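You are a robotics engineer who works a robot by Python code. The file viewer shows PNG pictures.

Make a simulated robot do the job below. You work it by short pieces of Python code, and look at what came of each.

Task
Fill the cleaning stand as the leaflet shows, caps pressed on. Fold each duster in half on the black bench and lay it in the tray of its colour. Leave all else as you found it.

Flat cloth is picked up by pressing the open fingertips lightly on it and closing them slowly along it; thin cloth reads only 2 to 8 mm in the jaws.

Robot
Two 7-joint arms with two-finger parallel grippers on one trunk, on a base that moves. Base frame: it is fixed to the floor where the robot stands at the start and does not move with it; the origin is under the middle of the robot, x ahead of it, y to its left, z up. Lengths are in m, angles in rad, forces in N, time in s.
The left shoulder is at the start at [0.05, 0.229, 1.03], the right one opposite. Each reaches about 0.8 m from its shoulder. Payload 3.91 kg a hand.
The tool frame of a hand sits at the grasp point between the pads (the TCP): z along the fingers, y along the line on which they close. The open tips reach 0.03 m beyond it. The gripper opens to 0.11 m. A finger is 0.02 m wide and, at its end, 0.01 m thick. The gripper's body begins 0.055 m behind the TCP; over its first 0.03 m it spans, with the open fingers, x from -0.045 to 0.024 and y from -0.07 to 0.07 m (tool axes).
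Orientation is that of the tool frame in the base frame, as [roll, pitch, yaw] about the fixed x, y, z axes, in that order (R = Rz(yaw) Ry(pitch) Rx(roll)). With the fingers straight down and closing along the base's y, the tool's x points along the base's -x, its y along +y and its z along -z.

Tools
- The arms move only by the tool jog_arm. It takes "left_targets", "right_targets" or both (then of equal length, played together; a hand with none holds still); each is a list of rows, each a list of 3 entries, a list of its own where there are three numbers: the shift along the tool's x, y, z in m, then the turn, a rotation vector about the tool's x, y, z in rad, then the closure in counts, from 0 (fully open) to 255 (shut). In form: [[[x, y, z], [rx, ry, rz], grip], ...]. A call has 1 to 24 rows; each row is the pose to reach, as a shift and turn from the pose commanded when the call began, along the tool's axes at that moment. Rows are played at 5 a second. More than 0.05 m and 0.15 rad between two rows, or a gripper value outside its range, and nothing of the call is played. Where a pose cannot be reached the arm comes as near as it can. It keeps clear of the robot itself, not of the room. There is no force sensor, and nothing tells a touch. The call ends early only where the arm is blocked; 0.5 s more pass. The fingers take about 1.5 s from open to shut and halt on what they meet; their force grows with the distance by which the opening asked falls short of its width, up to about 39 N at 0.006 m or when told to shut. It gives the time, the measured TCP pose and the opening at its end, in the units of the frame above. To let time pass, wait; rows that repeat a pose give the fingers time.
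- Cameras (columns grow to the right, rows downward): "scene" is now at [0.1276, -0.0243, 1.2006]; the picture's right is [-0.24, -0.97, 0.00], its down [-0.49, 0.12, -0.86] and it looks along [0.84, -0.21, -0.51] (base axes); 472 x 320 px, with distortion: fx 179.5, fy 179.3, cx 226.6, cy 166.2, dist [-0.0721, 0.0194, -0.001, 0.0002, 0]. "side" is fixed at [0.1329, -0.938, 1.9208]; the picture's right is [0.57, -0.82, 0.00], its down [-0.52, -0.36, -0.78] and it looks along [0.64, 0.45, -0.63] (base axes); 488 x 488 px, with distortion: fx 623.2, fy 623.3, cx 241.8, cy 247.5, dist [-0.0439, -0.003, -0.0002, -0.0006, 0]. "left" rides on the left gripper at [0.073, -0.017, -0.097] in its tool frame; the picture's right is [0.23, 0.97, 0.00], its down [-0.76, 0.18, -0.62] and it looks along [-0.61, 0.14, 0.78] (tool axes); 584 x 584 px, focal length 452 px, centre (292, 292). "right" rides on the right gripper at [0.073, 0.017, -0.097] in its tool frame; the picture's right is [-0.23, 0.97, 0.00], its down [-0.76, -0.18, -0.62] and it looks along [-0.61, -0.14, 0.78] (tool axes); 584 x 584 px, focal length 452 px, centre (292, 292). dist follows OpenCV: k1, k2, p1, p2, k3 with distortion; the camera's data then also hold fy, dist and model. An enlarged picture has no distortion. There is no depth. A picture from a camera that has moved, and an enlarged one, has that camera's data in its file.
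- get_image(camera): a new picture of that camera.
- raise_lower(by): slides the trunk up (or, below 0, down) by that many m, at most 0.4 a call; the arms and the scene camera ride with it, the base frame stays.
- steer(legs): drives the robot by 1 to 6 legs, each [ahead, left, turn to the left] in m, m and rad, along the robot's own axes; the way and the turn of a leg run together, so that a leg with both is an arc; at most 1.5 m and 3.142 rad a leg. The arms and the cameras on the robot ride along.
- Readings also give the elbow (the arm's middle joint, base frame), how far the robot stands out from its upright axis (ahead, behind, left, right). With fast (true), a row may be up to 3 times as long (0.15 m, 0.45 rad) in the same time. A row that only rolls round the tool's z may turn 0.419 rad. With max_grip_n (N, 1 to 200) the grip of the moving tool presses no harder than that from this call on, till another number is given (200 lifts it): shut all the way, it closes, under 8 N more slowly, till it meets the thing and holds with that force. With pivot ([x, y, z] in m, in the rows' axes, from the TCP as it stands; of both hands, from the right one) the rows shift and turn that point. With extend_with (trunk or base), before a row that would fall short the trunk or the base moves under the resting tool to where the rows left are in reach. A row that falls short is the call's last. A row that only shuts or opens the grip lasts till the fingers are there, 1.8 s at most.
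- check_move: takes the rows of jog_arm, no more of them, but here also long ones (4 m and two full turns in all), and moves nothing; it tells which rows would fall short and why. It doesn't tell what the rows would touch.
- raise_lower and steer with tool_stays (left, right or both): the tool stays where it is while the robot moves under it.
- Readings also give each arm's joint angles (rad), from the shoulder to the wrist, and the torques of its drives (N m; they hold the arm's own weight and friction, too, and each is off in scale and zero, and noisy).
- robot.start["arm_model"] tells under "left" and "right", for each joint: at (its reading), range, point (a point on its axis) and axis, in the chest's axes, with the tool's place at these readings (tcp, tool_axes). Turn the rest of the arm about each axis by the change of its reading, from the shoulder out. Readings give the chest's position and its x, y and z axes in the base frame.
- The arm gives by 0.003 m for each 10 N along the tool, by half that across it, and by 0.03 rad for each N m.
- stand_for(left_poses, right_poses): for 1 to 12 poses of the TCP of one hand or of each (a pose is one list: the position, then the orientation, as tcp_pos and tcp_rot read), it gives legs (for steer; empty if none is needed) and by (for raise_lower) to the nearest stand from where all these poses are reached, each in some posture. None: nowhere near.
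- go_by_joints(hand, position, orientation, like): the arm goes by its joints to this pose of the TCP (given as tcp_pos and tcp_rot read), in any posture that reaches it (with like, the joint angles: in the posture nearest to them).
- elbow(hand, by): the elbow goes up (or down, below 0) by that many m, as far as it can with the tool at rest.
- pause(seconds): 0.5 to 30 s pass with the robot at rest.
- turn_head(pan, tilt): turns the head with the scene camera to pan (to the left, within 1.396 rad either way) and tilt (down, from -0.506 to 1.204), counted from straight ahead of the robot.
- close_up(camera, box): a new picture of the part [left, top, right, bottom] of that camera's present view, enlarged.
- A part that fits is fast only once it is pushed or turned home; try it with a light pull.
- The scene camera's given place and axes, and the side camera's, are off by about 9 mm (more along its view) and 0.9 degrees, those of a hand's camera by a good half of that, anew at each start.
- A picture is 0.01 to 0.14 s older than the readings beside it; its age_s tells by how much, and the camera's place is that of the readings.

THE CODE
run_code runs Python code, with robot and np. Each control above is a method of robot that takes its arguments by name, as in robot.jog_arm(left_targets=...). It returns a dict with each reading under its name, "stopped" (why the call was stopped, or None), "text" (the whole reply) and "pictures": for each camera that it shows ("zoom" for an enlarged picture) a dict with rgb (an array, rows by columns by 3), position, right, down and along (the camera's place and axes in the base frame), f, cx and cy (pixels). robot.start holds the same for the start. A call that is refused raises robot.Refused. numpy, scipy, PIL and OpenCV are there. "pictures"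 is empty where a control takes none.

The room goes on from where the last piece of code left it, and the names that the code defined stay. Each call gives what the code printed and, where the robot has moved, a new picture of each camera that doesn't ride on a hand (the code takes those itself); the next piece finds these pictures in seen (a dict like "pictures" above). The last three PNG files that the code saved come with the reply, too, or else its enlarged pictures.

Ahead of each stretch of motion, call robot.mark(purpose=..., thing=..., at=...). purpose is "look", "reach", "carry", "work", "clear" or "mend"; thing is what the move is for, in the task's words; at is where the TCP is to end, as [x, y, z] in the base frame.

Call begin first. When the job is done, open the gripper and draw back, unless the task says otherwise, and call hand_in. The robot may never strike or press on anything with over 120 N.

Request:
begin()

```text
The code runs in /workdir/runs/start0.
clock: 0.0
left_tcp_pos: [0.2969, 0.3236, 1.0422]
left_tcp_rot: [-3.141, 0.001, -3.141]
left_width: 0.1099
left_joint angles: [0.084, 2.072, 0.41, 2.119, -0.885, 1.684, -2.468]
left_joint torques: [4.86, 9.91, 4.59, -2.08, 0.02, -0.02, 0.02]
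left_elbow: [0.0587, 0.4976, 1.1854]
right_tcp_pos: [0.3058, -0.3711, 0.9693]
right_tcp_rot: [-3.14, 0.0, -3.14]
right_width: 0.1098
right_joint angles: [0.229, 1.934, 0.045, 2.173, 2.023, -1.595, 0.574]
right_joint torques: [5.18, 6.97, 3.91, -2.03, -0.07, 0.08, 0.04]
right_elbow: [0.0439, -0.5213, 1.1417]
trunk travel left (down, up): [-0.25, 0.253]
robot x, y, heading: [0.0019, -0.0028, 0.0]
stands out: [0.353, 0.295, 0.571, 0.591]
chest position: [0.0001, -0.0007, 1.0303]
chest axes: [[1.0, 0.0, 0.0], [0.0, 1.0, 0.0], [0.0, 0.0, 1.0]]
head pan, tilt: [-0.243, 0.532]
at 0 s; pictures: scene, side
```

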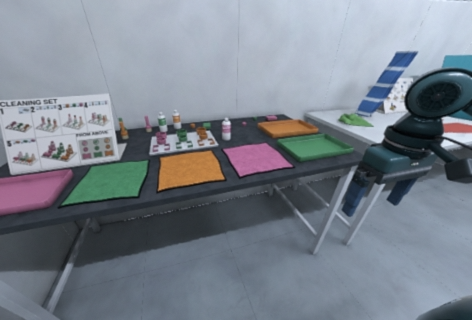

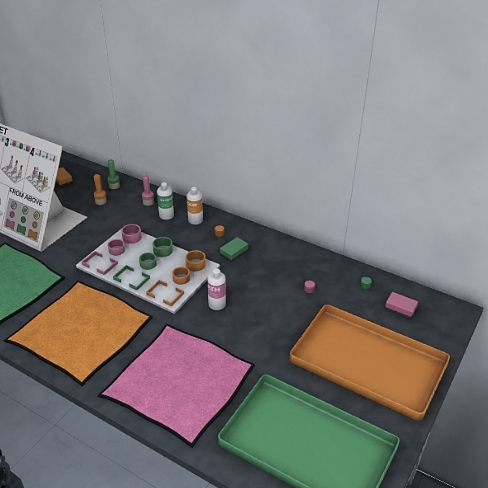

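```python
print(robot.start.keys())
print(robot.start['arm_model'])
for k,v in robot.start['pictures'].items():
    print(k,{a:(b if a!='rgb' else b.shape) for a,b in v.items()})
r=robot.close_up(camera='scene',box=[0,85,130,185])
print(r.keys(), {a:(b if a!='rgb' else b.shape) for a,b in r['pictures']['zoom'].items()})
r=robot.close_up(camera='side',box=[0,110,130,260])
r=robot.close_up(camera='side',box=[60,150,260,330])
```

```text
dict_keys(['stopped', 'text', 'clock', 'left_tcp_pos', 'left_tcp_rot', 'left_width', 'left_joint angles', 'left_joint torques', 'left_elbow', 'right_tcp_pos', 'right_tcp_rot', 'right_width', 'right_joint angles', 'right_joint torques', 'right_elbow', 'trunk travel left (down, up)', 'robot x, y, heading', 'stands out', 'chest position', 'chest axes', 'head pan, tilt', 'pictures', 'arm_model'])
{'left': {'at': [0.08378, 2.07171, 0.40945, 2.11866, -0.88436, 1.68424, -2.46737], 'range': [[-1.15192, 2.96706], [-0.40143, 2.56563], [-2.56563, 2.56563], [0.03491, 2.51327], [-2.86234, 2.86234], [-2.00713, 2.00713], [-3.00197, 3.00197]], 'point': [[0.05, 0.1646, 0.0], [0.05, 0.229, 0.0], [0.0463, 0.3106, 0.0445], [0.0552, 0.4971, 0.1569], [0.1383, 0.4505, 0.1803], [0.2967, 0.324, 0.2034], [0.2967, 0.324, 0.1484]], 'axis': [[0.0, -1.0, 0.0], [0.9965, 0.0, 0.0837], [0.0402, -0.8771, -0.4786], [0.4641, 0.4406, -0.7685], [-0.7763, 0.6201, -0.1133], [0.6241, 0.7813, 0.0001], [-0.0001, 0.0, 1.0]], 'slides': [False, False, False, False, False, False, False], 'tcp': [0.2967, 0.324, 0.0134], 'tool_axes': [[-1.0, -0.0002, -0.0001], [-0.0002, 1.0, 0.0], [0.0001, 0.0, -1.0]]}, 'right': {'at': [0.22934, 1.93348, 0.04503, 2.17311, 2.02266, -1.59593, 0.57439], 'range': [[-1.15192, 2.96706], [-0.40143, 2.56563], [-2.56563, 2.56563], [0.03491, 2.51327], [-2.86234, 2.86234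], [-2.00713, 2.00713], [-3.00197, 3.00197]], 'point': [[0.05, -0.1646, 0.0], [0.05, -0.229, 0.0], [0.0425, -0.316, 0.0321], [0.0443, -0.5185, 0.1124], [0.1344, -0.4816, 0.1236], [0.3057, -0.3709, 0.1288], [0.3057, -0.3709, 0.0738]], 'axis': [[0.0, -1.0, 0.0], [-0.9738, 0.0, -0.2274], [-0.0807, -0.935, 0.3454], [-0.2562, 0.3543, 0.8993], [0.8395, 0.5428, 0.0253], [0.543, -0.8397, 0.0001], [0.0001, 0.0, -1.0]], 'slides': [False, False, False, False, False, False, False], 'tcp': [0.3057, -0.3709, -0.0612], 'tool_axes': [[-1.0, 0.0004, -0.0001], [0.0004, 1.0, 0.0], [0.0001, 0.0, -1.0]]}}
scene {'position': array([ 0.1276, -0.0243,  1.2006]), 'right': array([-0.2398, -0.9708,  0.    ]), 'down': array([-0.4933,  0.1219, -0.8613]), 'along': array([ 0.8361, -0.2066, -0.5081]), 'f': 179.5, 'cx': 226.6, 'cy': 166.2, 'fy': 179.3, 'dist': array([-0.0721,  0.0194, -0.001 ,  0.0002,  0.    ]), 'model': 'radial', 'age_s': 0.035, 'rgb': (320, 472, 3)}
right {'position': array([ 0.2328, -0.355 ,  1.065 ]), 'right': array([0.2274, 0.9738, 0.0012]), 'down': array([ 0.762 , -0.1788,  0.6224]), 'along': array([ 0.6063, -0.1407, -0.7827]), 'f': 451.6, 'cx': 292.0, 'cy': 292.0, 'age_s': 0.036, 'rgb': (584, 584, 3)}
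left {'position': array([0.2236, 0.3065, 1.1398]), 'right': array([-2.256e-01,  9.742e-01, -1.000e-04]), 'down': array([0.7612, 0.1764, 0.6241]), 'along': array([ 0.608 ,  0.1407, -0.7814]), 'f': 451.6, 'cx': 292.0, 'cy': 292.0, 'age_s': 0.026, 'rgb': (584, 584, 3)}
side {'position': array([ 0.1329, -0.938 ,  1.9208]), 'right': array([ 0.5745, -0.8185,  0.    ]), 'down': array([-0.5152, -0.3616, -0.7771]), 'along': array([ 0.6361,  0.4464, -0.6294]), 'f': 623.2, 'cx': 241.8, 'cy': 247.5, 'fy': 623.3, 'dist': array([-0.0439, -0.003 , -0.0002, -0.0006,  0.    ]), 'model': 'radial', 'age_s': 0.049, 'rgb': (488, 488, 3)}
dict_keys(['stopped', 'text', '2.98 times; it has an f, cx and cy of its own', 'pictures']) {'position': array([ 0.1276, -0.0243,  1.2006]), 'right': array([-0.2398, -0.9708,  0.    ]), 'down': array([-0.4933,  0.1219, -0.8613]), 'along': array([ 0.8361, -0.2066, -0.5081]), 'f': 534.1, 'cx': 744.5, 'cy': 257.6, 'age_s': 0.035, 'rgb': (319, 472, 3)}
at 0 s; pictures: 002_zoom.png, 003_zoom.png, 004_zoom.png
```

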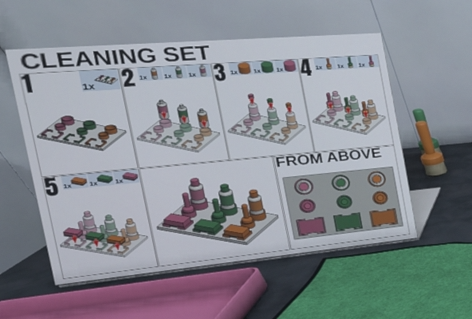

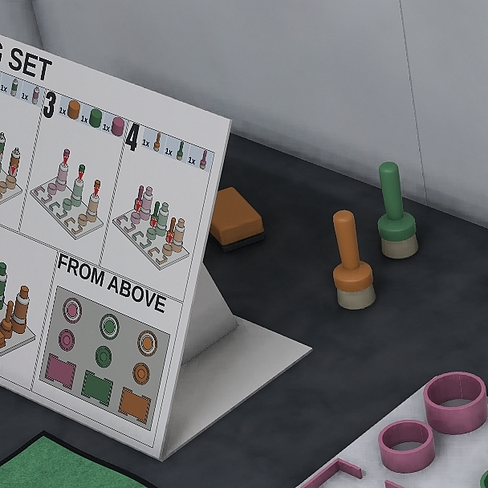

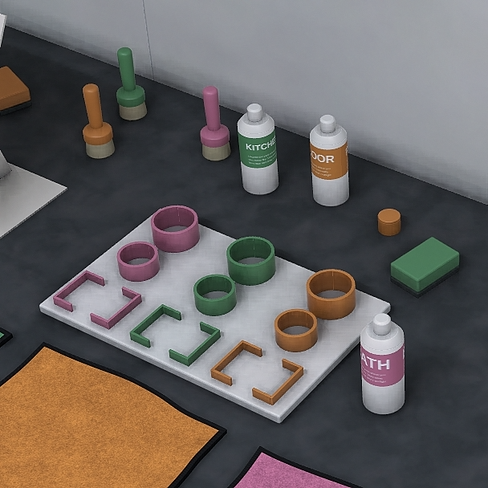

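```python
from PIL import Image
import cv2
def zoom(cam,box,name=None,scale=2):
    r=robot.close_up(camera=cam,box=box)
    p=r['pictures']['zoom']
    if name:
        im=Image.fromarray(p['rgb']); im=im.resize((int(im.width*scale),int(im.height*scale)),Image.LANCZOS); im.save(name)
    return p
zoom('scene',[0,95,60,140],'a.png')
zoom('scene',[50,92,115,138],'b.png')
zoom('scene',[0,128,125,178],'c.png')
```

```text
at 0 s; pictures: a.png, b.png, c.png
```

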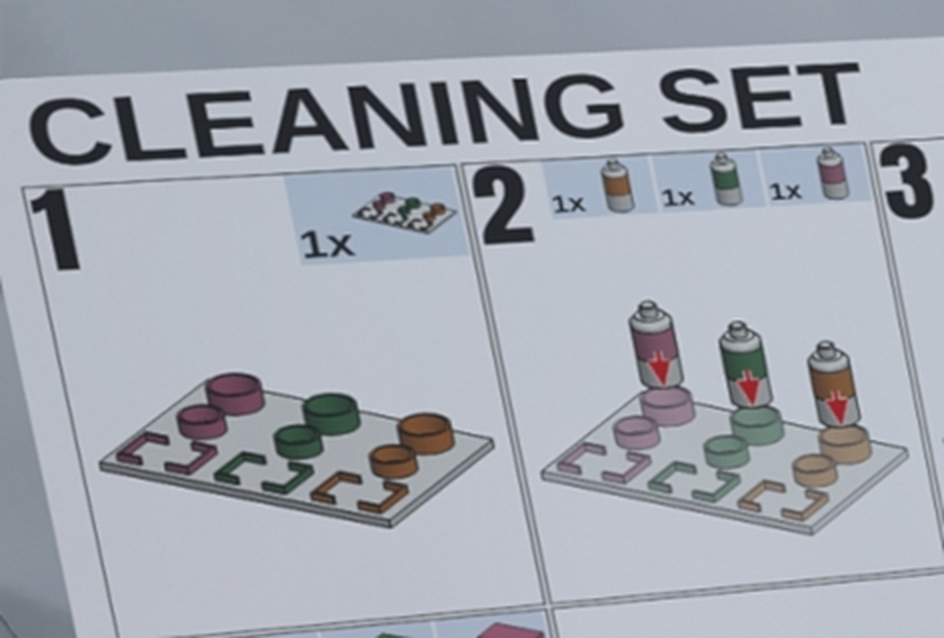

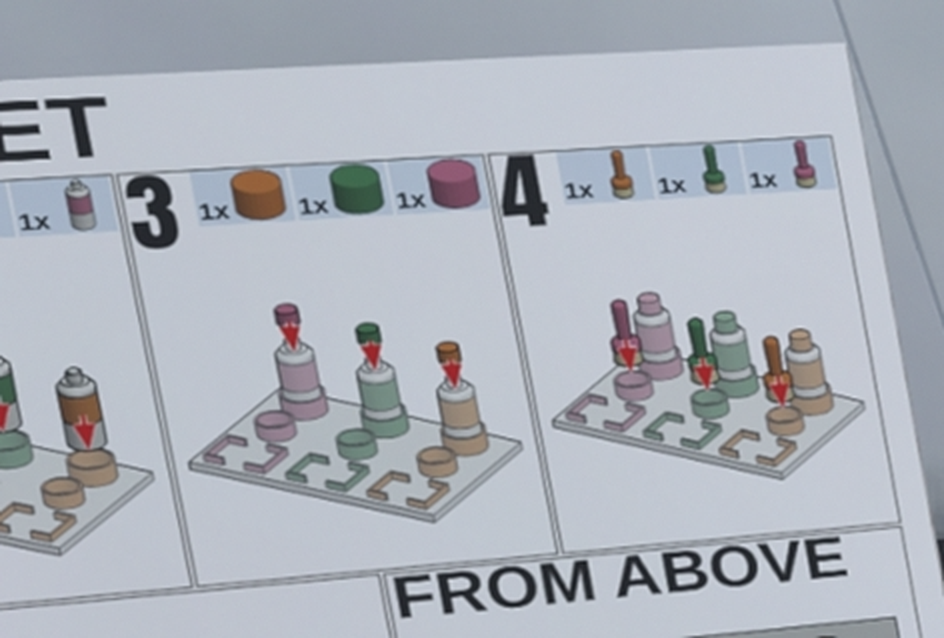

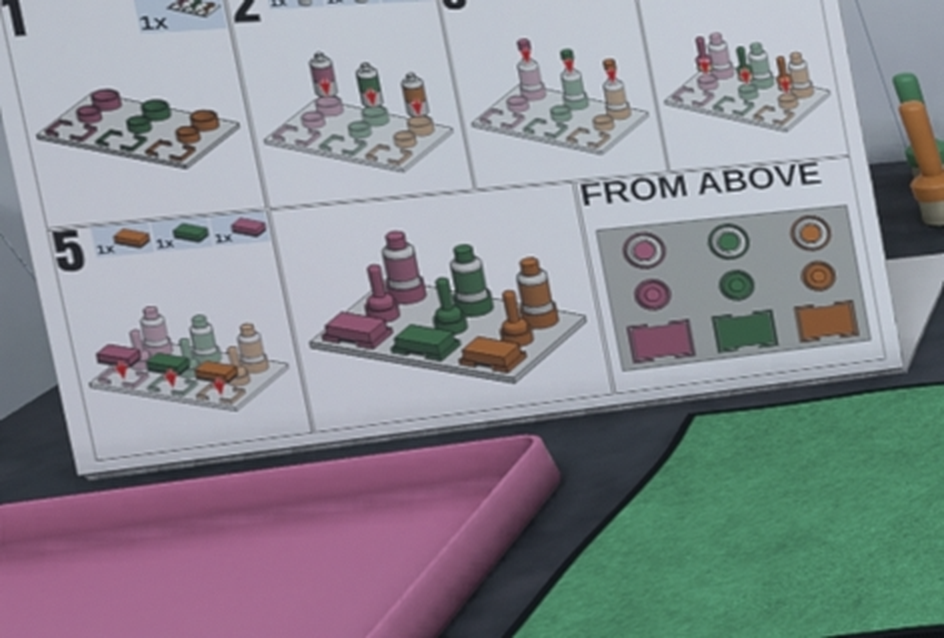

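```python
z1=zoom('scene',[110,95,250,165],'a.png')
z2=zoom('scene',[225,100,365,185],'b.png')
z3=zoom('scene',[0,135,240,235],'c.png')
```

```text
at 0 s; pictures: a.png, b.png, c.png
```

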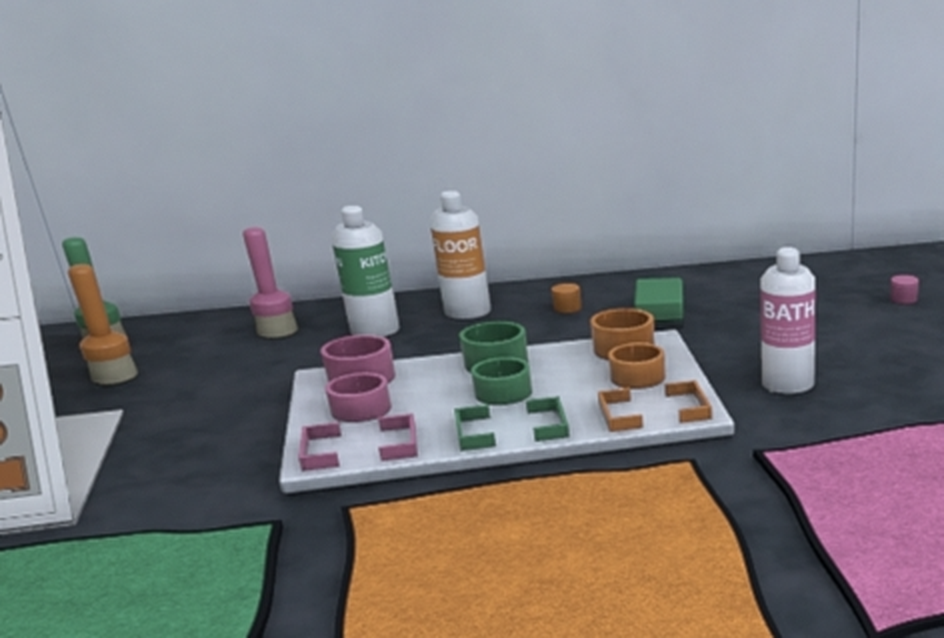

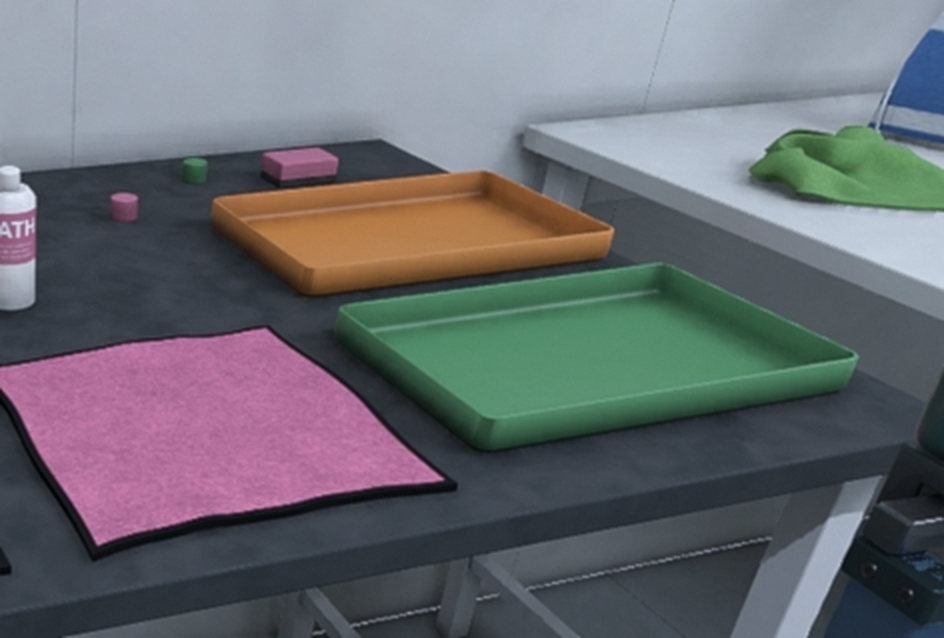

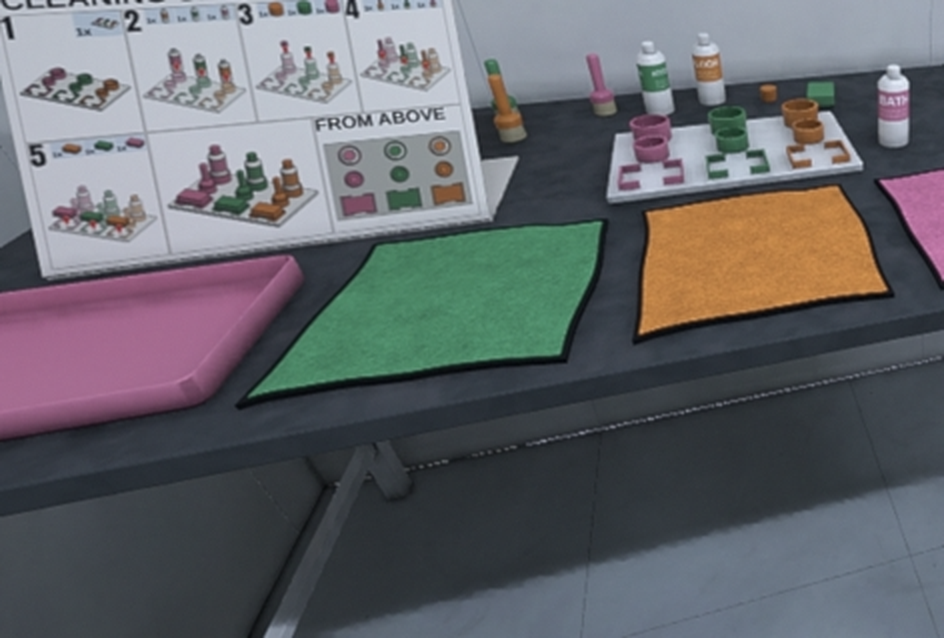

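```python
for c in ['left','right']:
    p=robot.get_image(camera=c)['pictures'][c]
    Image.fromarray(p['rgb']).save(c+'.png')
z4=zoom('side',[270,250,450,430],'c.png')
```

```text
at 0 s; pictures: left.png, right.png, c.png
```

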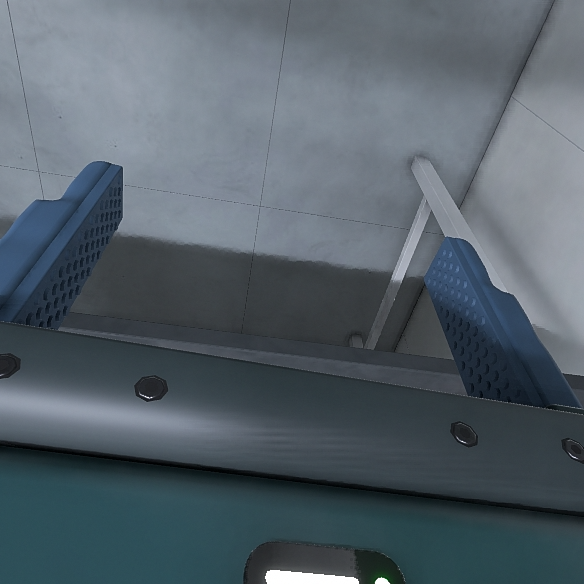

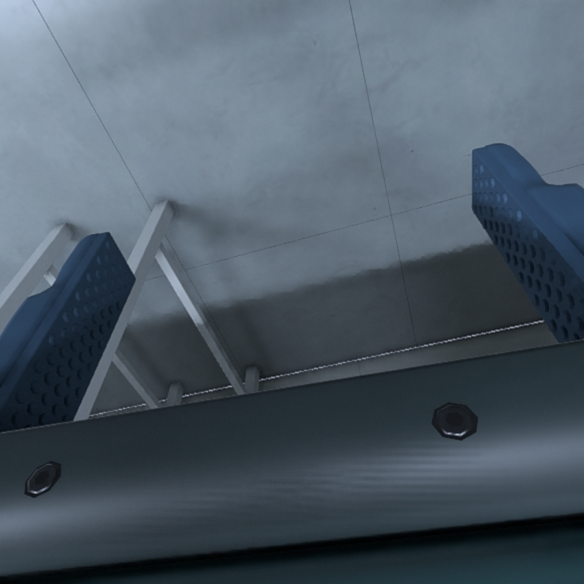

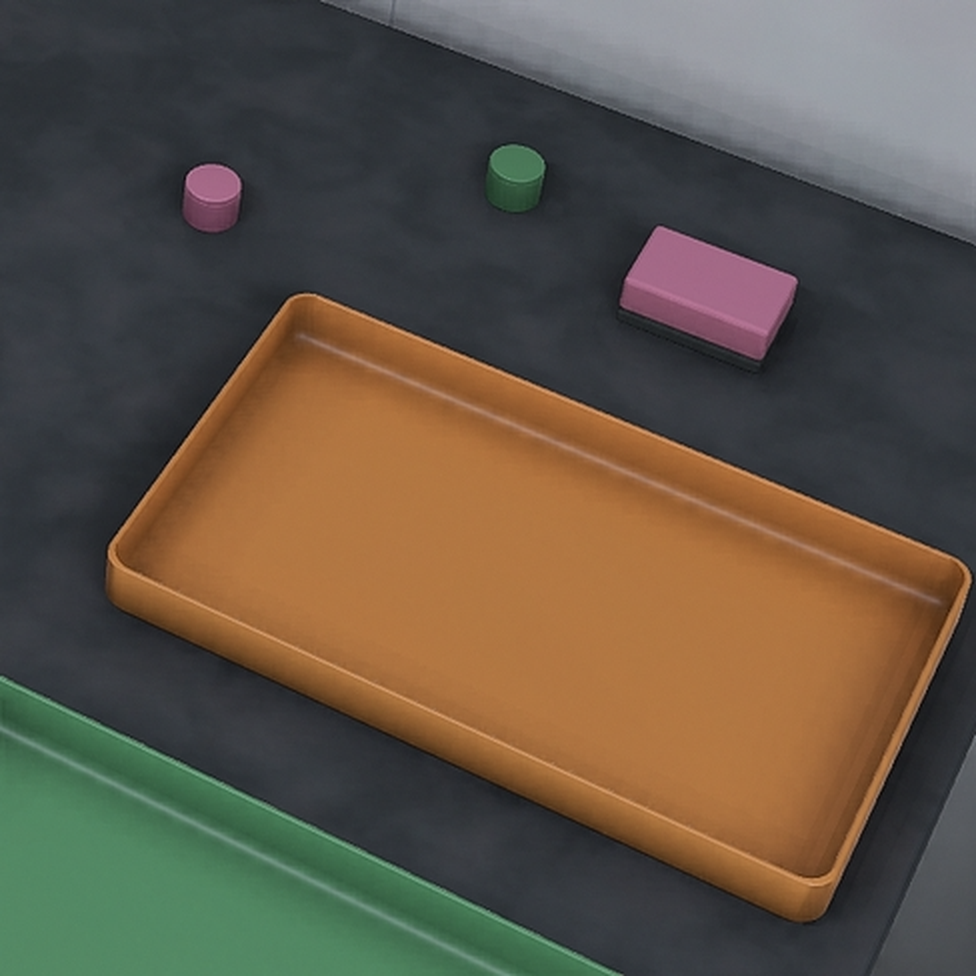

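```python
from scipy.spatial.transform import Rotation as Rot
from scipy.optimize import least_squares
np.set_printoptions(precision=4,suppress=True,linewidth=150)
def ray(p,u,v):
    x=(u-p['cx'])/p['f']; y=(v-p['cy'])/p.get('fy',p['f'])
    if 'dist' in p:
        K=np.array([[p['f'],0,p['cx']],[0,p.get('fy',p['f']),p['cy']],[0,0,1]])
        x,y=cv2.undistortPointsIter(np.array([[[u,v]]],float),K,np.array(p['dist']),None,None,(3,50,1e-9))[0,0]
    d=np.array(p['along'])+x*np.array(p['right'])+y*np.array(p['down'])
    return np.array(p['position'],float),d/np.linalg.norm(d)
def proj(p,X):
    X=np.atleast_2d(np.array(X,float))-p['position']
    z=X@p['along']; x=X@p['right']/z; y=X@p['down']/z
    if 'dist' in p:
        k1,k2,p1,p2,k3=p['dist']; r2=x*x+y*y; c=1+k1*r2+k2*r2**2+k3*r2**3
        x,y=x*c+2*p1*x*y+p2*(r2+2*x*x), y*c+p1*(r2+2*y*y)+2*p2*x*y
    return np.squeeze(np.c_[p['cx']+p['f']*x,p['cy']+p.get('fy',p['f'])*y])
def onz(p,u,v,z):
    o,d=ray(p,u,v); return o+d*(z-o[2])/d[2]
def tri(*obs):
    A=np.zeros((3,3));b=np.zeros(3);R=[]
    for p,u,v in obs:
        o,d=ray(p,u,v);M=np.eye(3)-np.outer(d,d);A+=M;b+=M@o;R.append((o,M))
    X=np.linalg.solve(A,b)
    return X,[round(float(np.linalg.norm(M@(X-o))),4) for o,M in R]
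def up(p,s):
    q=dict(p); h,w=p['rgb'].shape[:2]
    q['rgb']=cv2.resize(p['rgb'],(int(w*s),int(h*s)),interpolation=cv2.INTER_CUBIC)
    q['f']=p['f']*s
    if 'fy' in p:q['fy']=p['fy']*s
    q['cx']=(p['cx']+.5)*s-.5;q['cy']=(p['cy']+.5)*s-.5
    return q
def zoom(cam,box,name=None,scale=2):
    p=up(robot.close_up(camera=cam,box=box)['pictures']['zoom'],scale)
    if name: Image.fromarray(p['rgb']).save(name)
    return p
S1=zoom('side',[60,150,260,330],'a.png')
C1=zoom('scene',[110,95,250,165],'b.png')
S0=up(robot.get_image(camera='side')['pictures']['side'],2); Image.fromarray(S0['rgb']).save('c.png')
C0=up(robot.get_image(camera='scene')['pictures']['scene'],2)
C2=zoom('scene',[225,100,365,185]); C3=zoom('scene',[0,135,240,235]); S2=zoom('side',[270,250,450,430])
```

```text
at 0 s; pictures: a.png, b.png, c.png
```

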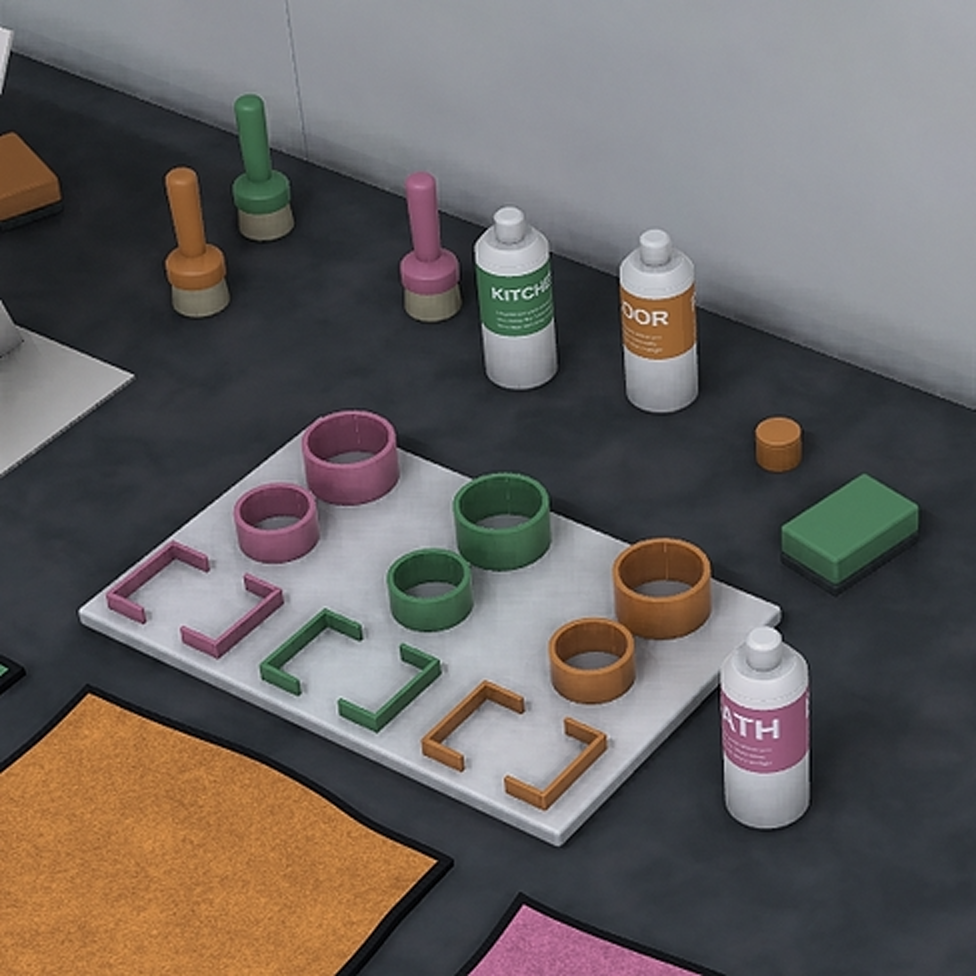

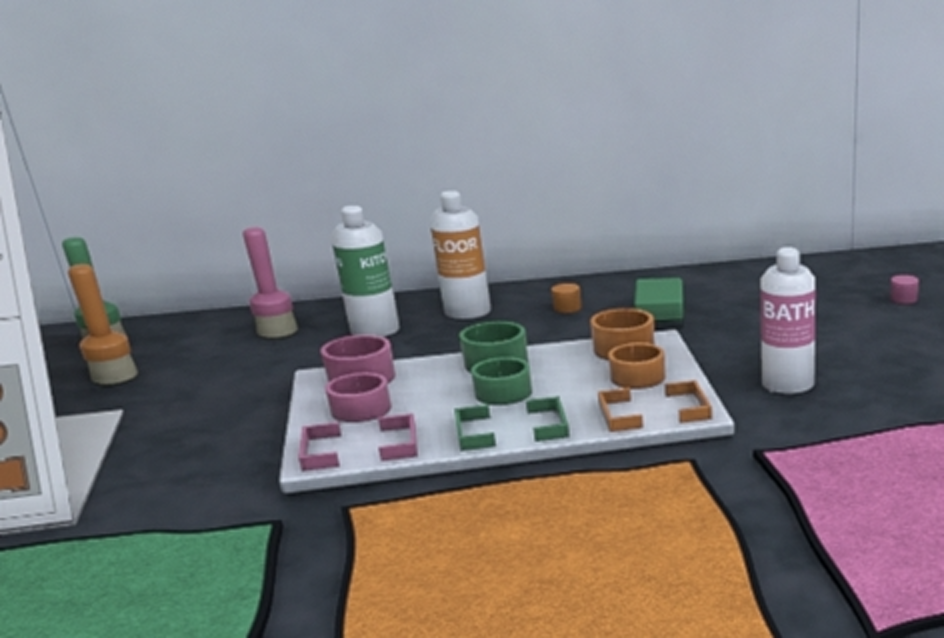

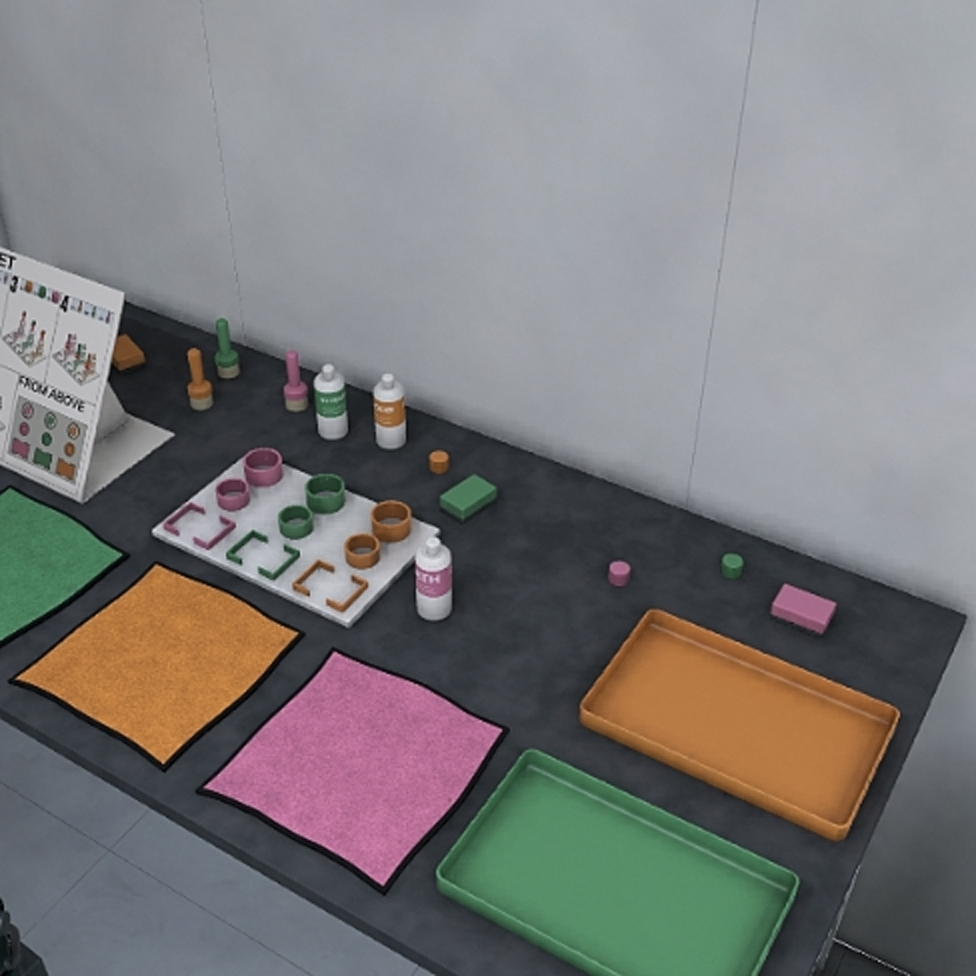

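```python
pts={
'stand FL top':[(S1,80,611),(C1,281,481)],
'stand FR top':[(S1,560,835),(C1,734,423)],
'stand BR top':[(S1,781,608),(C1,679,331)],
'bottleG top':[(S1,509,214),(C1,351,209)],
'bottleO top':[(S1,654,237),(C1,450,194)],
'bottleP top':[(S1,764,636),(C1,788,252)],
'brushO top':[(S1,181,172),(C1,81,267)],
'brushG top':[(S1,249,99),(C1,74,240)],
'brushP top':[(S1,421,177),(C1,254,231)],
'capO top':[(S1,779,431),(C1,566,288)],
'capP top':[(S2,213,183),(C1,905,279)],
'capG top':[(S2,517,163),(C2,195,162)],
'ringP':[(S1,350,437),(C1,357,347)],
'ringG':[(S1,502,501),(C1,493,332)],
'ringO':[(S1,662,567),(C1,622,319)],
'sringP':[(S1,276,507),(C1,357,383)],
'sringG':[(S1,430,573),(C1,500,367)],
'sringO':[(S1,593,644),(C1,636,351)],
'dusO BL':[(S1,87,686),(C1,343,507)],
'dusO BR':[(S1,454,860),(C1,696,460)],
'dusP BL':[(S1,521,894),(C1,754,451)],
'dusG BR':[(S1,25,670),(C1,282,520)],
'dusO FL':[(S0,9,681),(C3,634,343)],
'dusO FR':[(S0,165,769),(C3,893,295)],
'dusP FL':[(S0,197,791),(C2,94,558)],
'dusP FR':[(S0,385,891),(C2,457,488)],
'dusP BR':[(S0,509,729),(C2,269,325)],
'bench BR':[(S0,966,616),(C2,381,139)],
'leaf base':[(S1,134,376),(C1,123,410)],
'spongeG':[(S1,850,520),(C1,659,291)],
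'spongeP':[(S2,710,279),(C2,300,156)],
}
for k,o in pts.items(): print(k,*tri(*o))
```

```text
stand FL top [0.9052 0.141  0.8452] [0.001, 0.001]
stand FR top [ 0.9265 -0.1795  0.8431] [0.0015, 0.0015]
stand BR top [ 1.1255 -0.17    0.8487] [0.0012, 0.0012]
bottleG top [1.2244 0.0983 0.9488] [0.0001, 0.0001]
bottleO top [1.2538 0.014  0.9498] [0.0009, 0.0009]
bottleP top [ 1.0161 -0.2435  0.9438] [0.0015, 0.0015]
brushO top [1.1622 0.3048 0.932 ] [0.0026, 0.0026]
brushG top [1.2463 0.3303 0.933 ] [0.0024, 0.0024]
brushP top [1.2431 0.1849 0.9315] [0.0012, 0.0012]
capO top [ 1.2431 -0.0811  0.8584] [0.0018, 0.0018]
capP top [ 1.1904 -0.4052  0.8576] [0.0037, 0.0037]
capG top [ 1.2845 -0.5167  0.8594] [0.0042, 0.0042]
ringP [1.0774 0.0975 0.8759] [0.001, 0.001]
ringG [ 1.0836 -0.0098  0.8761] [0.0004, 0.0004]
ringO [ 1.0906 -0.1169  0.8757] [0.0009, 0.0009]
sringP [1.0124 0.0939 0.8697] [0.0005, 0.0005]
sringG [ 1.02   -0.0126  0.8691] [0.0004, 0.0004]
sringO [ 1.0267 -0.1205  0.8692] [0.0017, 0.0017]
dusO BL [0.8694 0.0994 0.8382] [0.001, 0.001]
dusO BR [ 0.8873 -0.1428  0.8354] [0.0007, 0.0007]
dusP BL [ 0.888  -0.1862  0.8369] [0.0012, 0.0012]
dusG BR [0.8594 0.1364 0.8382] [0.0008, 0.0008]
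dusO FL [0.6251 0.0901 0.8323] [0.0022, 0.0022]
dusO FR [ 0.6442 -0.1504  0.8282] [0.0, 0.0]
dusP FL [ 0.6434 -0.2005  0.828 ] [0.0001, 0.0001]
dusP FR [ 0.6635 -0.4442  0.8279] [0.0002, 0.0002]
dusP BR [ 0.9058 -0.4296  0.8371] [0.0026, 0.0026]
bench BR [ 1.3777 -0.7936  0.8432] [0.0057, 0.0057]
leaf base [1.0789 0.2797 0.8404] [0.0019, 0.0019]
spongeG [ 1.197  -0.1645  0.8624] [0.0028, 0.0028]
spongeP [ 1.2577 -0.6257  0.8654] [0.0047, 0.0047]
at 0 s; pictures: none, as the robot has not moved
```

```python
AM=robot.start['arm_model']
def fk(side,q,allp=False):
    m=AM[side]; R=np.eye(3); t=np.zeros(3); P=[]
    for i in range(7):
        p=np.array(m['point'][i]); a=np.array(m['axis'][i]); a=a/np.linalg.norm(a)
        P.append(R@p+t)
        Ri=Rot.from_rotvec(a*(q[i]-m['at'][i])).as_matrix()
        t=t+R@(p-Ri@p); R=R@Ri
    T=R@np.array(m['tcp'])+t; RR=R@np.array(m['tool_axes']).T
    return (T,RR,np.array(P)) if allp else (T,RR)
def Rtool(yaw=0,tilt=0,flip=True):
    # fingers down, leaning by tilt towards heading yaw; flip: camera on the far (upper) side
    R0=np.diag([1.,-1,-1]) if flip else np.diag([-1.,1,-1])
    return Rot.from_euler('z',yaw).as_matrix()@Rot.from_euler('y',-tilt).as_matrix()@R0
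def rpy(R): return Rot.from_matrix(R).as_euler('xyz').tolist()
def Rof(r): return Rot.from_euler('xyz',r).as_matrix()
print(Rtool(0,.6))
for s in ['left','right']:
    T,R,P=fk(s,AM[s]['at'],True); print(s,np.linalg.norm(np.diff(P,axis=0),axis=1), np.linalg.norm(P[3]-P[1]),np.linalg.norm(P[5]-P[3]))
for tilt in [0,.4,.65,.9]:
    r=robot.stand_for(right_poses=[[1.2845,-0.517,0.86]+rpy(Rtool(0,tilt))])
    print(tilt,r['text'])
    r=robot.stand_for(left_poses=[[1.246,0.33,0.91]+rpy(Rtool(0,tilt))],right_poses=[[1.254,0.014,0.92]+rpy(Rtool(0,tilt))])
    print(tilt,r['text'])
zoom('side',[0,400,88,488],'a.png')
zoom('scene',[0,180,472,320],'b.png');
```

```text
[[ 0.8253  0.      0.5646]
 [ 0.     -1.      0.    ]
 [ 0.5646  0.     -0.8253]]
left [0.0644 0.093  0.2179 0.0981 0.204  0.055 ] 0.31068031801193974 0.3007459226656282
right [0.0644 0.093  0.2178 0.098  0.204  0.055 ] 0.31060666444878476 0.30064044970695475
0 legs: None
by: None
0 legs: None
by: None
0.4 legs: [[0.45, -0.525, 0.0], [0.0, 0.0, 1.571]]
by: 0.0
0.4 legs: None
by: None
0.65 legs: [[0.45, -0.525, 0.0], [0.0, 0.0, 1.571]]
by: 0.0
0.65 legs: None
by: None
0.9 legs: [[0.45, -0.45, 0.0], [0.0, 0.0, 1.571]]
by: -0.1
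0.9 legs: None
by: None
at 0 s; pictures: scene, side, a.png, b.png
```

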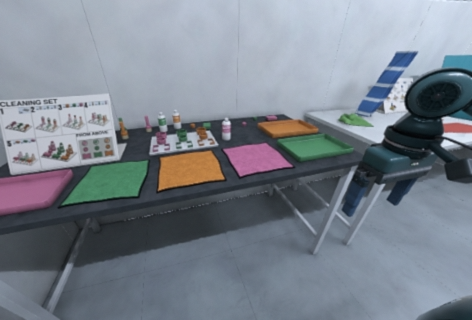

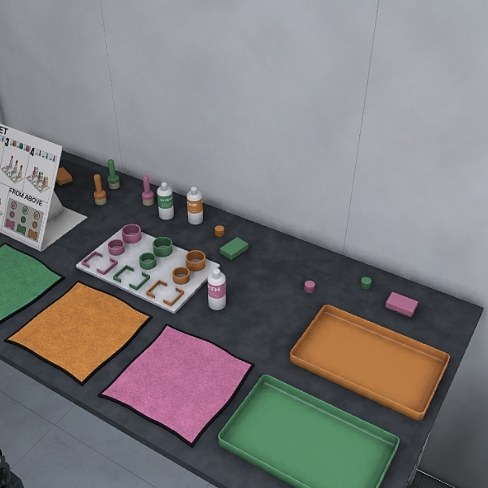

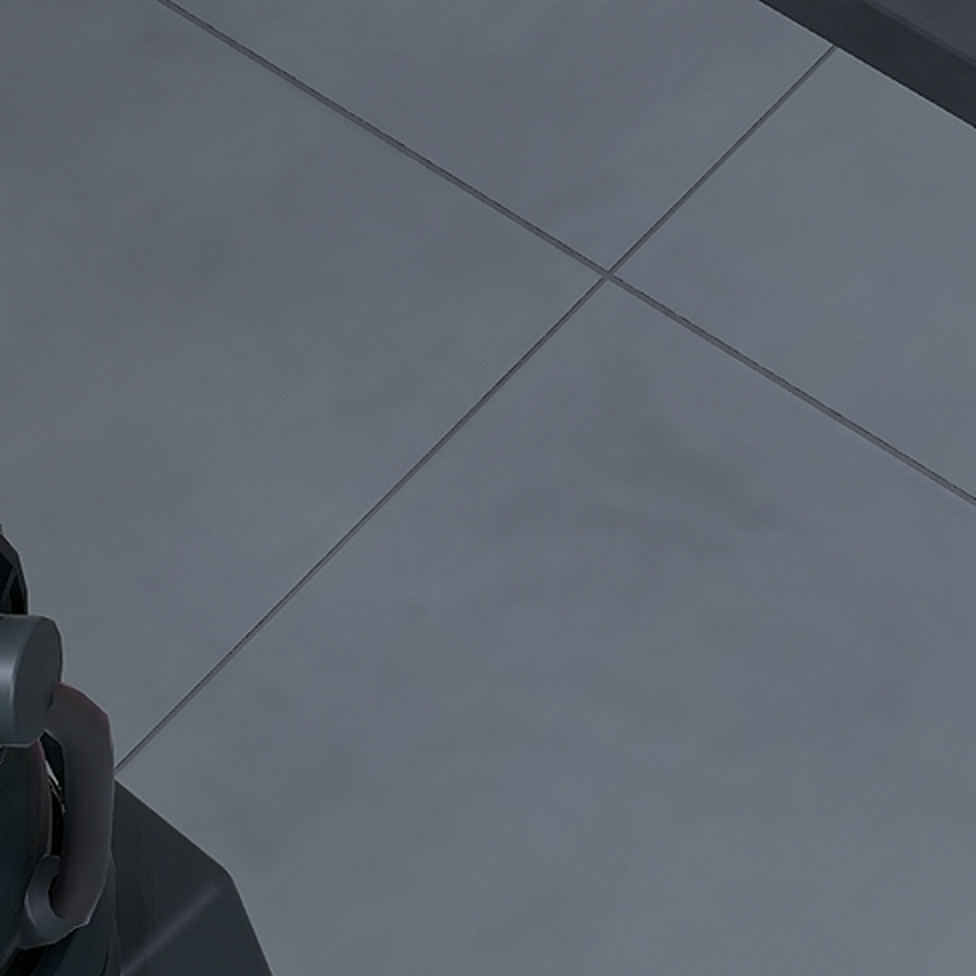

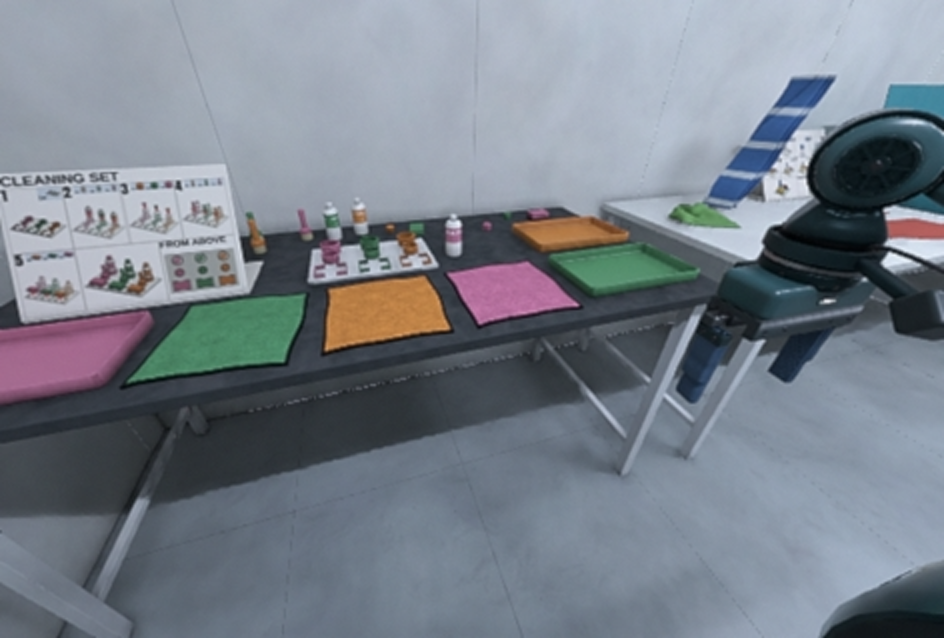

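```python
for x in [.9,.95,1.0,1.03,1.06,1.09,1.12,1.15]:
    r=robot.stand_for(left_poses=[[x,0.2,0.86]+rpy(Rtool(0,0))],right_poses=[[x,-0.26,0.86]+rpy(Rtool(0,0))])
    print(x,r['legs'],r['by'])
for x in [1.1,1.15,1.2,1.23,1.26,1.29]:
  for t in [.65,1.0]:
    r=robot.stand_for(left_poses=[[x,0.2,0.9]+rpy(Rtool(0,t))],right_poses=[[x,-0.26,0.9]+rpy(Rtool(0,t))])
    print(x,t,r['legs'],r['by'])
zt=0.83
print('bench front',onz(S0,0,707,zt),onz(S0,478,975,zt),onz(C3,0,485,zt),onz(C2,920,400,zt))
print('bench back',onz(S0,125,302,zt),onz(S0,966,616,zt))
for n,uv in dict(trayP_BR=(292,256),trayP_FR=(185,380)).items(): print(n,onz(C3,*uv,0.86))
for uv in [(530,750),(798,880),(438,875)]: print('trayG',onz(S0,*uv,0.862))
for uv in [(653,610),(900,712),(580,707),(843,830)]: print('trayO',onz(S0,*uv,0.866))
for uv in [(238,407),(567,360),(607,220),(374,244)]: print('dusG',onz(C3,*uv,0.834))
print('leaflet',onz(C3,44,279,.834),onz(C3,493,221,.836),tri((S0,125,291),(C0,221,182)))
print('spongeO',onz(S0,125,347,0.864))
print('legs',onz(C0,628,506,0),onz(C0,97,607,0))
```

```text
0.9 [[0.375, 0.0, 0.0]] 0.0
0.95 [[0.45, 0.0, 0.0]] 0.0
1.0 [[0.45, 0.0, 0.0]] 0.0
1.03 [[0.45, 0.0, 0.0]] 0.0
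1.06 [[0.45, 0.0, 0.0]] 0.0
1.09 None None
1.12 None None
1.15 None None
1.1 0.65 [[0.45, 0.0, 0.0]] 0.0
1.1 1.0 [[0.45, 0.0, 0.0]] 0.0
1.15 0.65 [[0.45, 0.0, 0.0]] 0.0
1.15 1.0 [[0.45, 0.0, 0.0]] 0.0
1.2 0.65 None None
1.2 1.0 [[0.45, 0.0, 0.0]] 0.0
1.23 0.65 None None
1.23 1.0 [[0.45, 0.0, 0.0]] 0.0
1.26 0.65 None None
1.26 1.0 None None
1.29 0.65 None None
1.29 1.0 None None
bench front [0.5954 0.0706 0.83  ] [ 0.6415 -0.5742  0.83  ] [0.569  0.4952 0.83  ] [ 0.6895 -0.8304  0.83  ]
bench back [1.3137 0.6492 0.83  ] [ 1.3856 -0.7954  0.83  ]
trayP_BR [0.8068 0.4188 0.86  ]
trayP_FR [0.6199 0.4038 0.86  ]
trayG [ 0.8741 -0.4784  0.862 ]
trayG [ 0.8888 -0.7846  0.862 ]
trayG [ 0.6913 -0.4908  0.862 ]
trayO [ 1.1362 -0.4834  0.866 ]
trayO [ 1.1515 -0.789   0.866 ]
trayO [ 0.9541 -0.4922  0.866 ]
trayO [ 0.9666 -0.7984  0.866 ]
dusG [0.6115 0.3769 0.834 ]
dusG [0.6096 0.1405 0.834 ]
dusG [0.8633 0.1385 0.834 ]
dusG [0.8661 0.3787 0.834 ]
leaflet [0.8673 0.6709 0.834 ] [0.8883 0.2651 0.836 ] (array([1.0374, 0.2722, 1.1025]), [0.0012, 0.0012])
spongeO [1.18   0.4928 0.864 ]
legs [ 0.7286 -0.8339  0.    ] [0.8045 0.8934 0.    ]
at 0 s; pictures: scene, side
```

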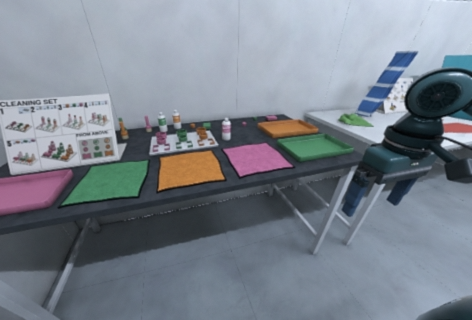

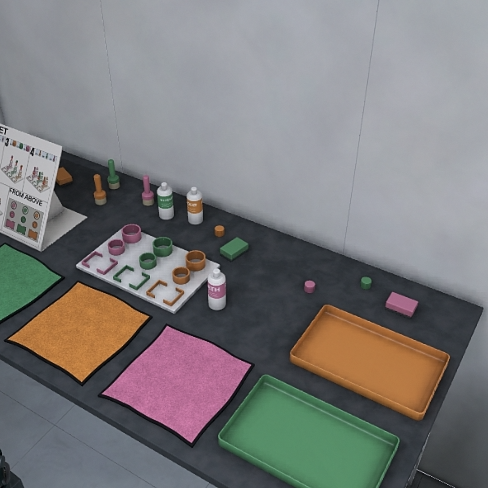

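```python
beta=0.069
def edge_d(x,y): return (0.60-x)*np.cos(beta)-y*np.sin(beta)
for y in [-.6,-.45,-.3,-.15,0,.15,.3,.45]:
  out=[]
  for x in [1.14,1.18,1.22,1.26,1.3]:
    r=robot.stand_for(right_poses=[[x,y,0.88]+rpy(Rtool(0,0,False))])
    if r['legs']:
        L=np.array(r['legs']).sum(0); out.append((x,L.round(3).tolist(),round(edge_d(L[0],L[1]),3),r['by']))
  print(y,out)
```

```text
-0.6 [(1.14, [0.45, -0.45, 0.524], np.float64(0.181), 0.0), (1.18, [0.45, -0.525, 1.571], np.float64(0.186), 0.0), (1.22, [0.45, -0.525, 1.571], np.float64(0.186), 0.0)]
-0.45 [(1.14, [0.45, -0.45, 1.571], np.float64(0.181), -0.1), (1.18, [0.45, -0.525, 1.571], np.float64(0.186), 0.0), (1.22, [0.45, -0.525, 1.571], np.float64(0.186), 0.0)]
-0.3 [(1.14, [0.45, -0.375, 1.571], np.float64(0.175), -0.1), (1.18, [0.45, -0.375, 1.571], np.float64(0.175), -0.1), (1.22, [0.45, -0.375, 1.571], np.float64(0.175), -0.1)]
-0.15 [(1.14, [0.375, -0.075, 1.047], np.float64(0.23), 0.0), (1.18, [0.45, -0.375, 1.571], np.float64(0.175), -0.1)]
0 [(1.14, [0.375, 0.075, 1.047], np.float64(0.219), 0.0), (1.18, [0.375, -0.075, 1.571], np.float64(0.23), 0.0)]
0.15 [(1.14, [0.375, 0.225, 1.047], np.float64(0.209), 0.0), (1.18, [0.375, 0.075, 1.571], np.float64(0.219), 0.0)]
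0.3 [(1.14, [0.375, 0.3, 1.047], np.float64(0.204), 0.0), (1.18, [0.375, 0.225, 1.571], np.float64(0.209), 0.0)]
0.45 [(1.14, [0.375, 0.375, 1.571], np.float64(0.199), 0.0), (1.18, [0.375, 0.375, 1.571], np.float64(0.199), 0.0)]
at 0 s; pictures: scene, side
```

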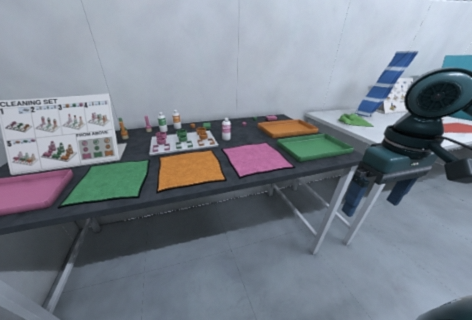

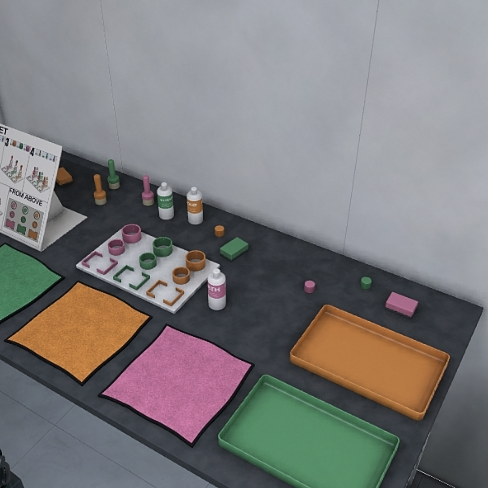

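```python
def Rz(a): return Rot.from_euler('z',a).as_matrix()
def ik(side,pos,R,base,zc,q0,w=0.02,elbow_w=0.0):
    B=Rz(base[2]); p=B.T@(np.array(pos)-[base[0],base[1],zc]); Rr=B.T@R
    lim=np.array(AM[side]['range'])
    def f(q):
        T,RR=fk(side,q)
        return np.r_[(T-p)*10,Rot.from_matrix(RR.T@Rr).as_rotvec()*2,w*(q-q0)]
    s=least_squares(f,np.clip(q0,lim[:,0]+.03,lim[:,1]-.03),bounds=(lim[:,0]+.02,lim[:,1]-.02))
    T,RR,P=fk(side,s.x,True)
    return s.x,np.linalg.norm(s.fun[:6])/10,(B@P.T).T+[base[0],base[1],zc]
def track(side,way,base,zc,q0,n=6,pr=True):
    q=np.array(q0,float);B=Rz(base[2]);T,R=fk(side,q);p=B@T+[base[0],base[1],zc];R=B@R
    for name,p1,R1 in way:
        rv=Rot.from_matrix(R.T@R1).as_rotvec(); emax=0
        for t in np.linspace(0,1,n+1)[1:]:
            q,e,P=ik(side,p+(np.array(p1)-p)*t,R@Rot.from_rotvec(rv*t).as_matrix(),base,zc,q); emax=max(e,emax)
        p=np.array(p1);R=R1
        if pr: print(name,q.round(2),'err %.4f'%emax,'elbow',P[3].round(2))
    return q
baseA=[0.448,-0.29,1.571+beta]
sh=Rz(baseA[2])@[.05,-.229,0]+[baseA[0],baseA[1],0]; print(sh,edge_d(*baseA[:2]))
def hd(x,y): return np.arctan2(y-sh[1],x-sh[0])
t=.45
way=[('over',[1.0,-0.2,1.05],Rtool(0,t)),('botP',[1.016,-.2435,.91],Rtool(0,t)),('ringP',[1.077,.0975,1.0],Rtool(0.3,t)),('botG',[1.224,.098,.91],Rtool(0.3,t)),('botG up',[1.224,.098,1.0],Rtool(0.3,t)),('ringG',[1.084,-.01,.93],Rtool(0.2,t)),
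('capG',[1.275,-.515,.862],Rtool(-.4,t)),('spP',[1.25,-.625,.862],Rtool(-.1,.6))]
track('right',way,baseA,1.10,robot.start['right_joint angles']);
```

```text
[ 0.673  -0.2243  0.    ] 0.1716324333799662
over [ 1.73  2.55 -1.08  2.34  1.41 -1.99 -1.87] err 0.0014 elbow [ 0.88 -0.46  1.07]
botP [-1.02  2.55 -1.59  2.38 -1.16 -1.01  1.55] err 0.0533 elbow [ 0.85 -0.    1.23]
ringP [ 0.25  2.02 -0.49  1.64 -1.58  1.21  1.32] err 0.0406 elbow [ 0.96 -0.22  1.23]
botG [ 0.33  1.52 -0.3   0.97 -1.95  1.24  0.81] err 0.0001 elbow [ 0.98 -0.18  1.08]
botG up [ 0.76  1.44 -0.26  0.93 -2.25  1.55  0.66] err 0.0000 elbow [ 0.98 -0.16  1.08]
ringG [ 0.78  2.12 -1.16  1.91 -1.77  1.09  1.47] err 0.0001 elbow [ 0.95 -0.3   1.21]
capG [ 1.55  2.4  -1.97  0.66 -1.38  0.9   0.33] err 0.0001 elbow [ 0.91 -0.42  1.1 ]
spP [ 1.75  2.41 -1.73  0.13 -1.2   0.92 -0.66] err 0.0040 elbow [ 0.91 -0.42  1.06]
at 0 s; pictures: none, as the robot has not moved
```

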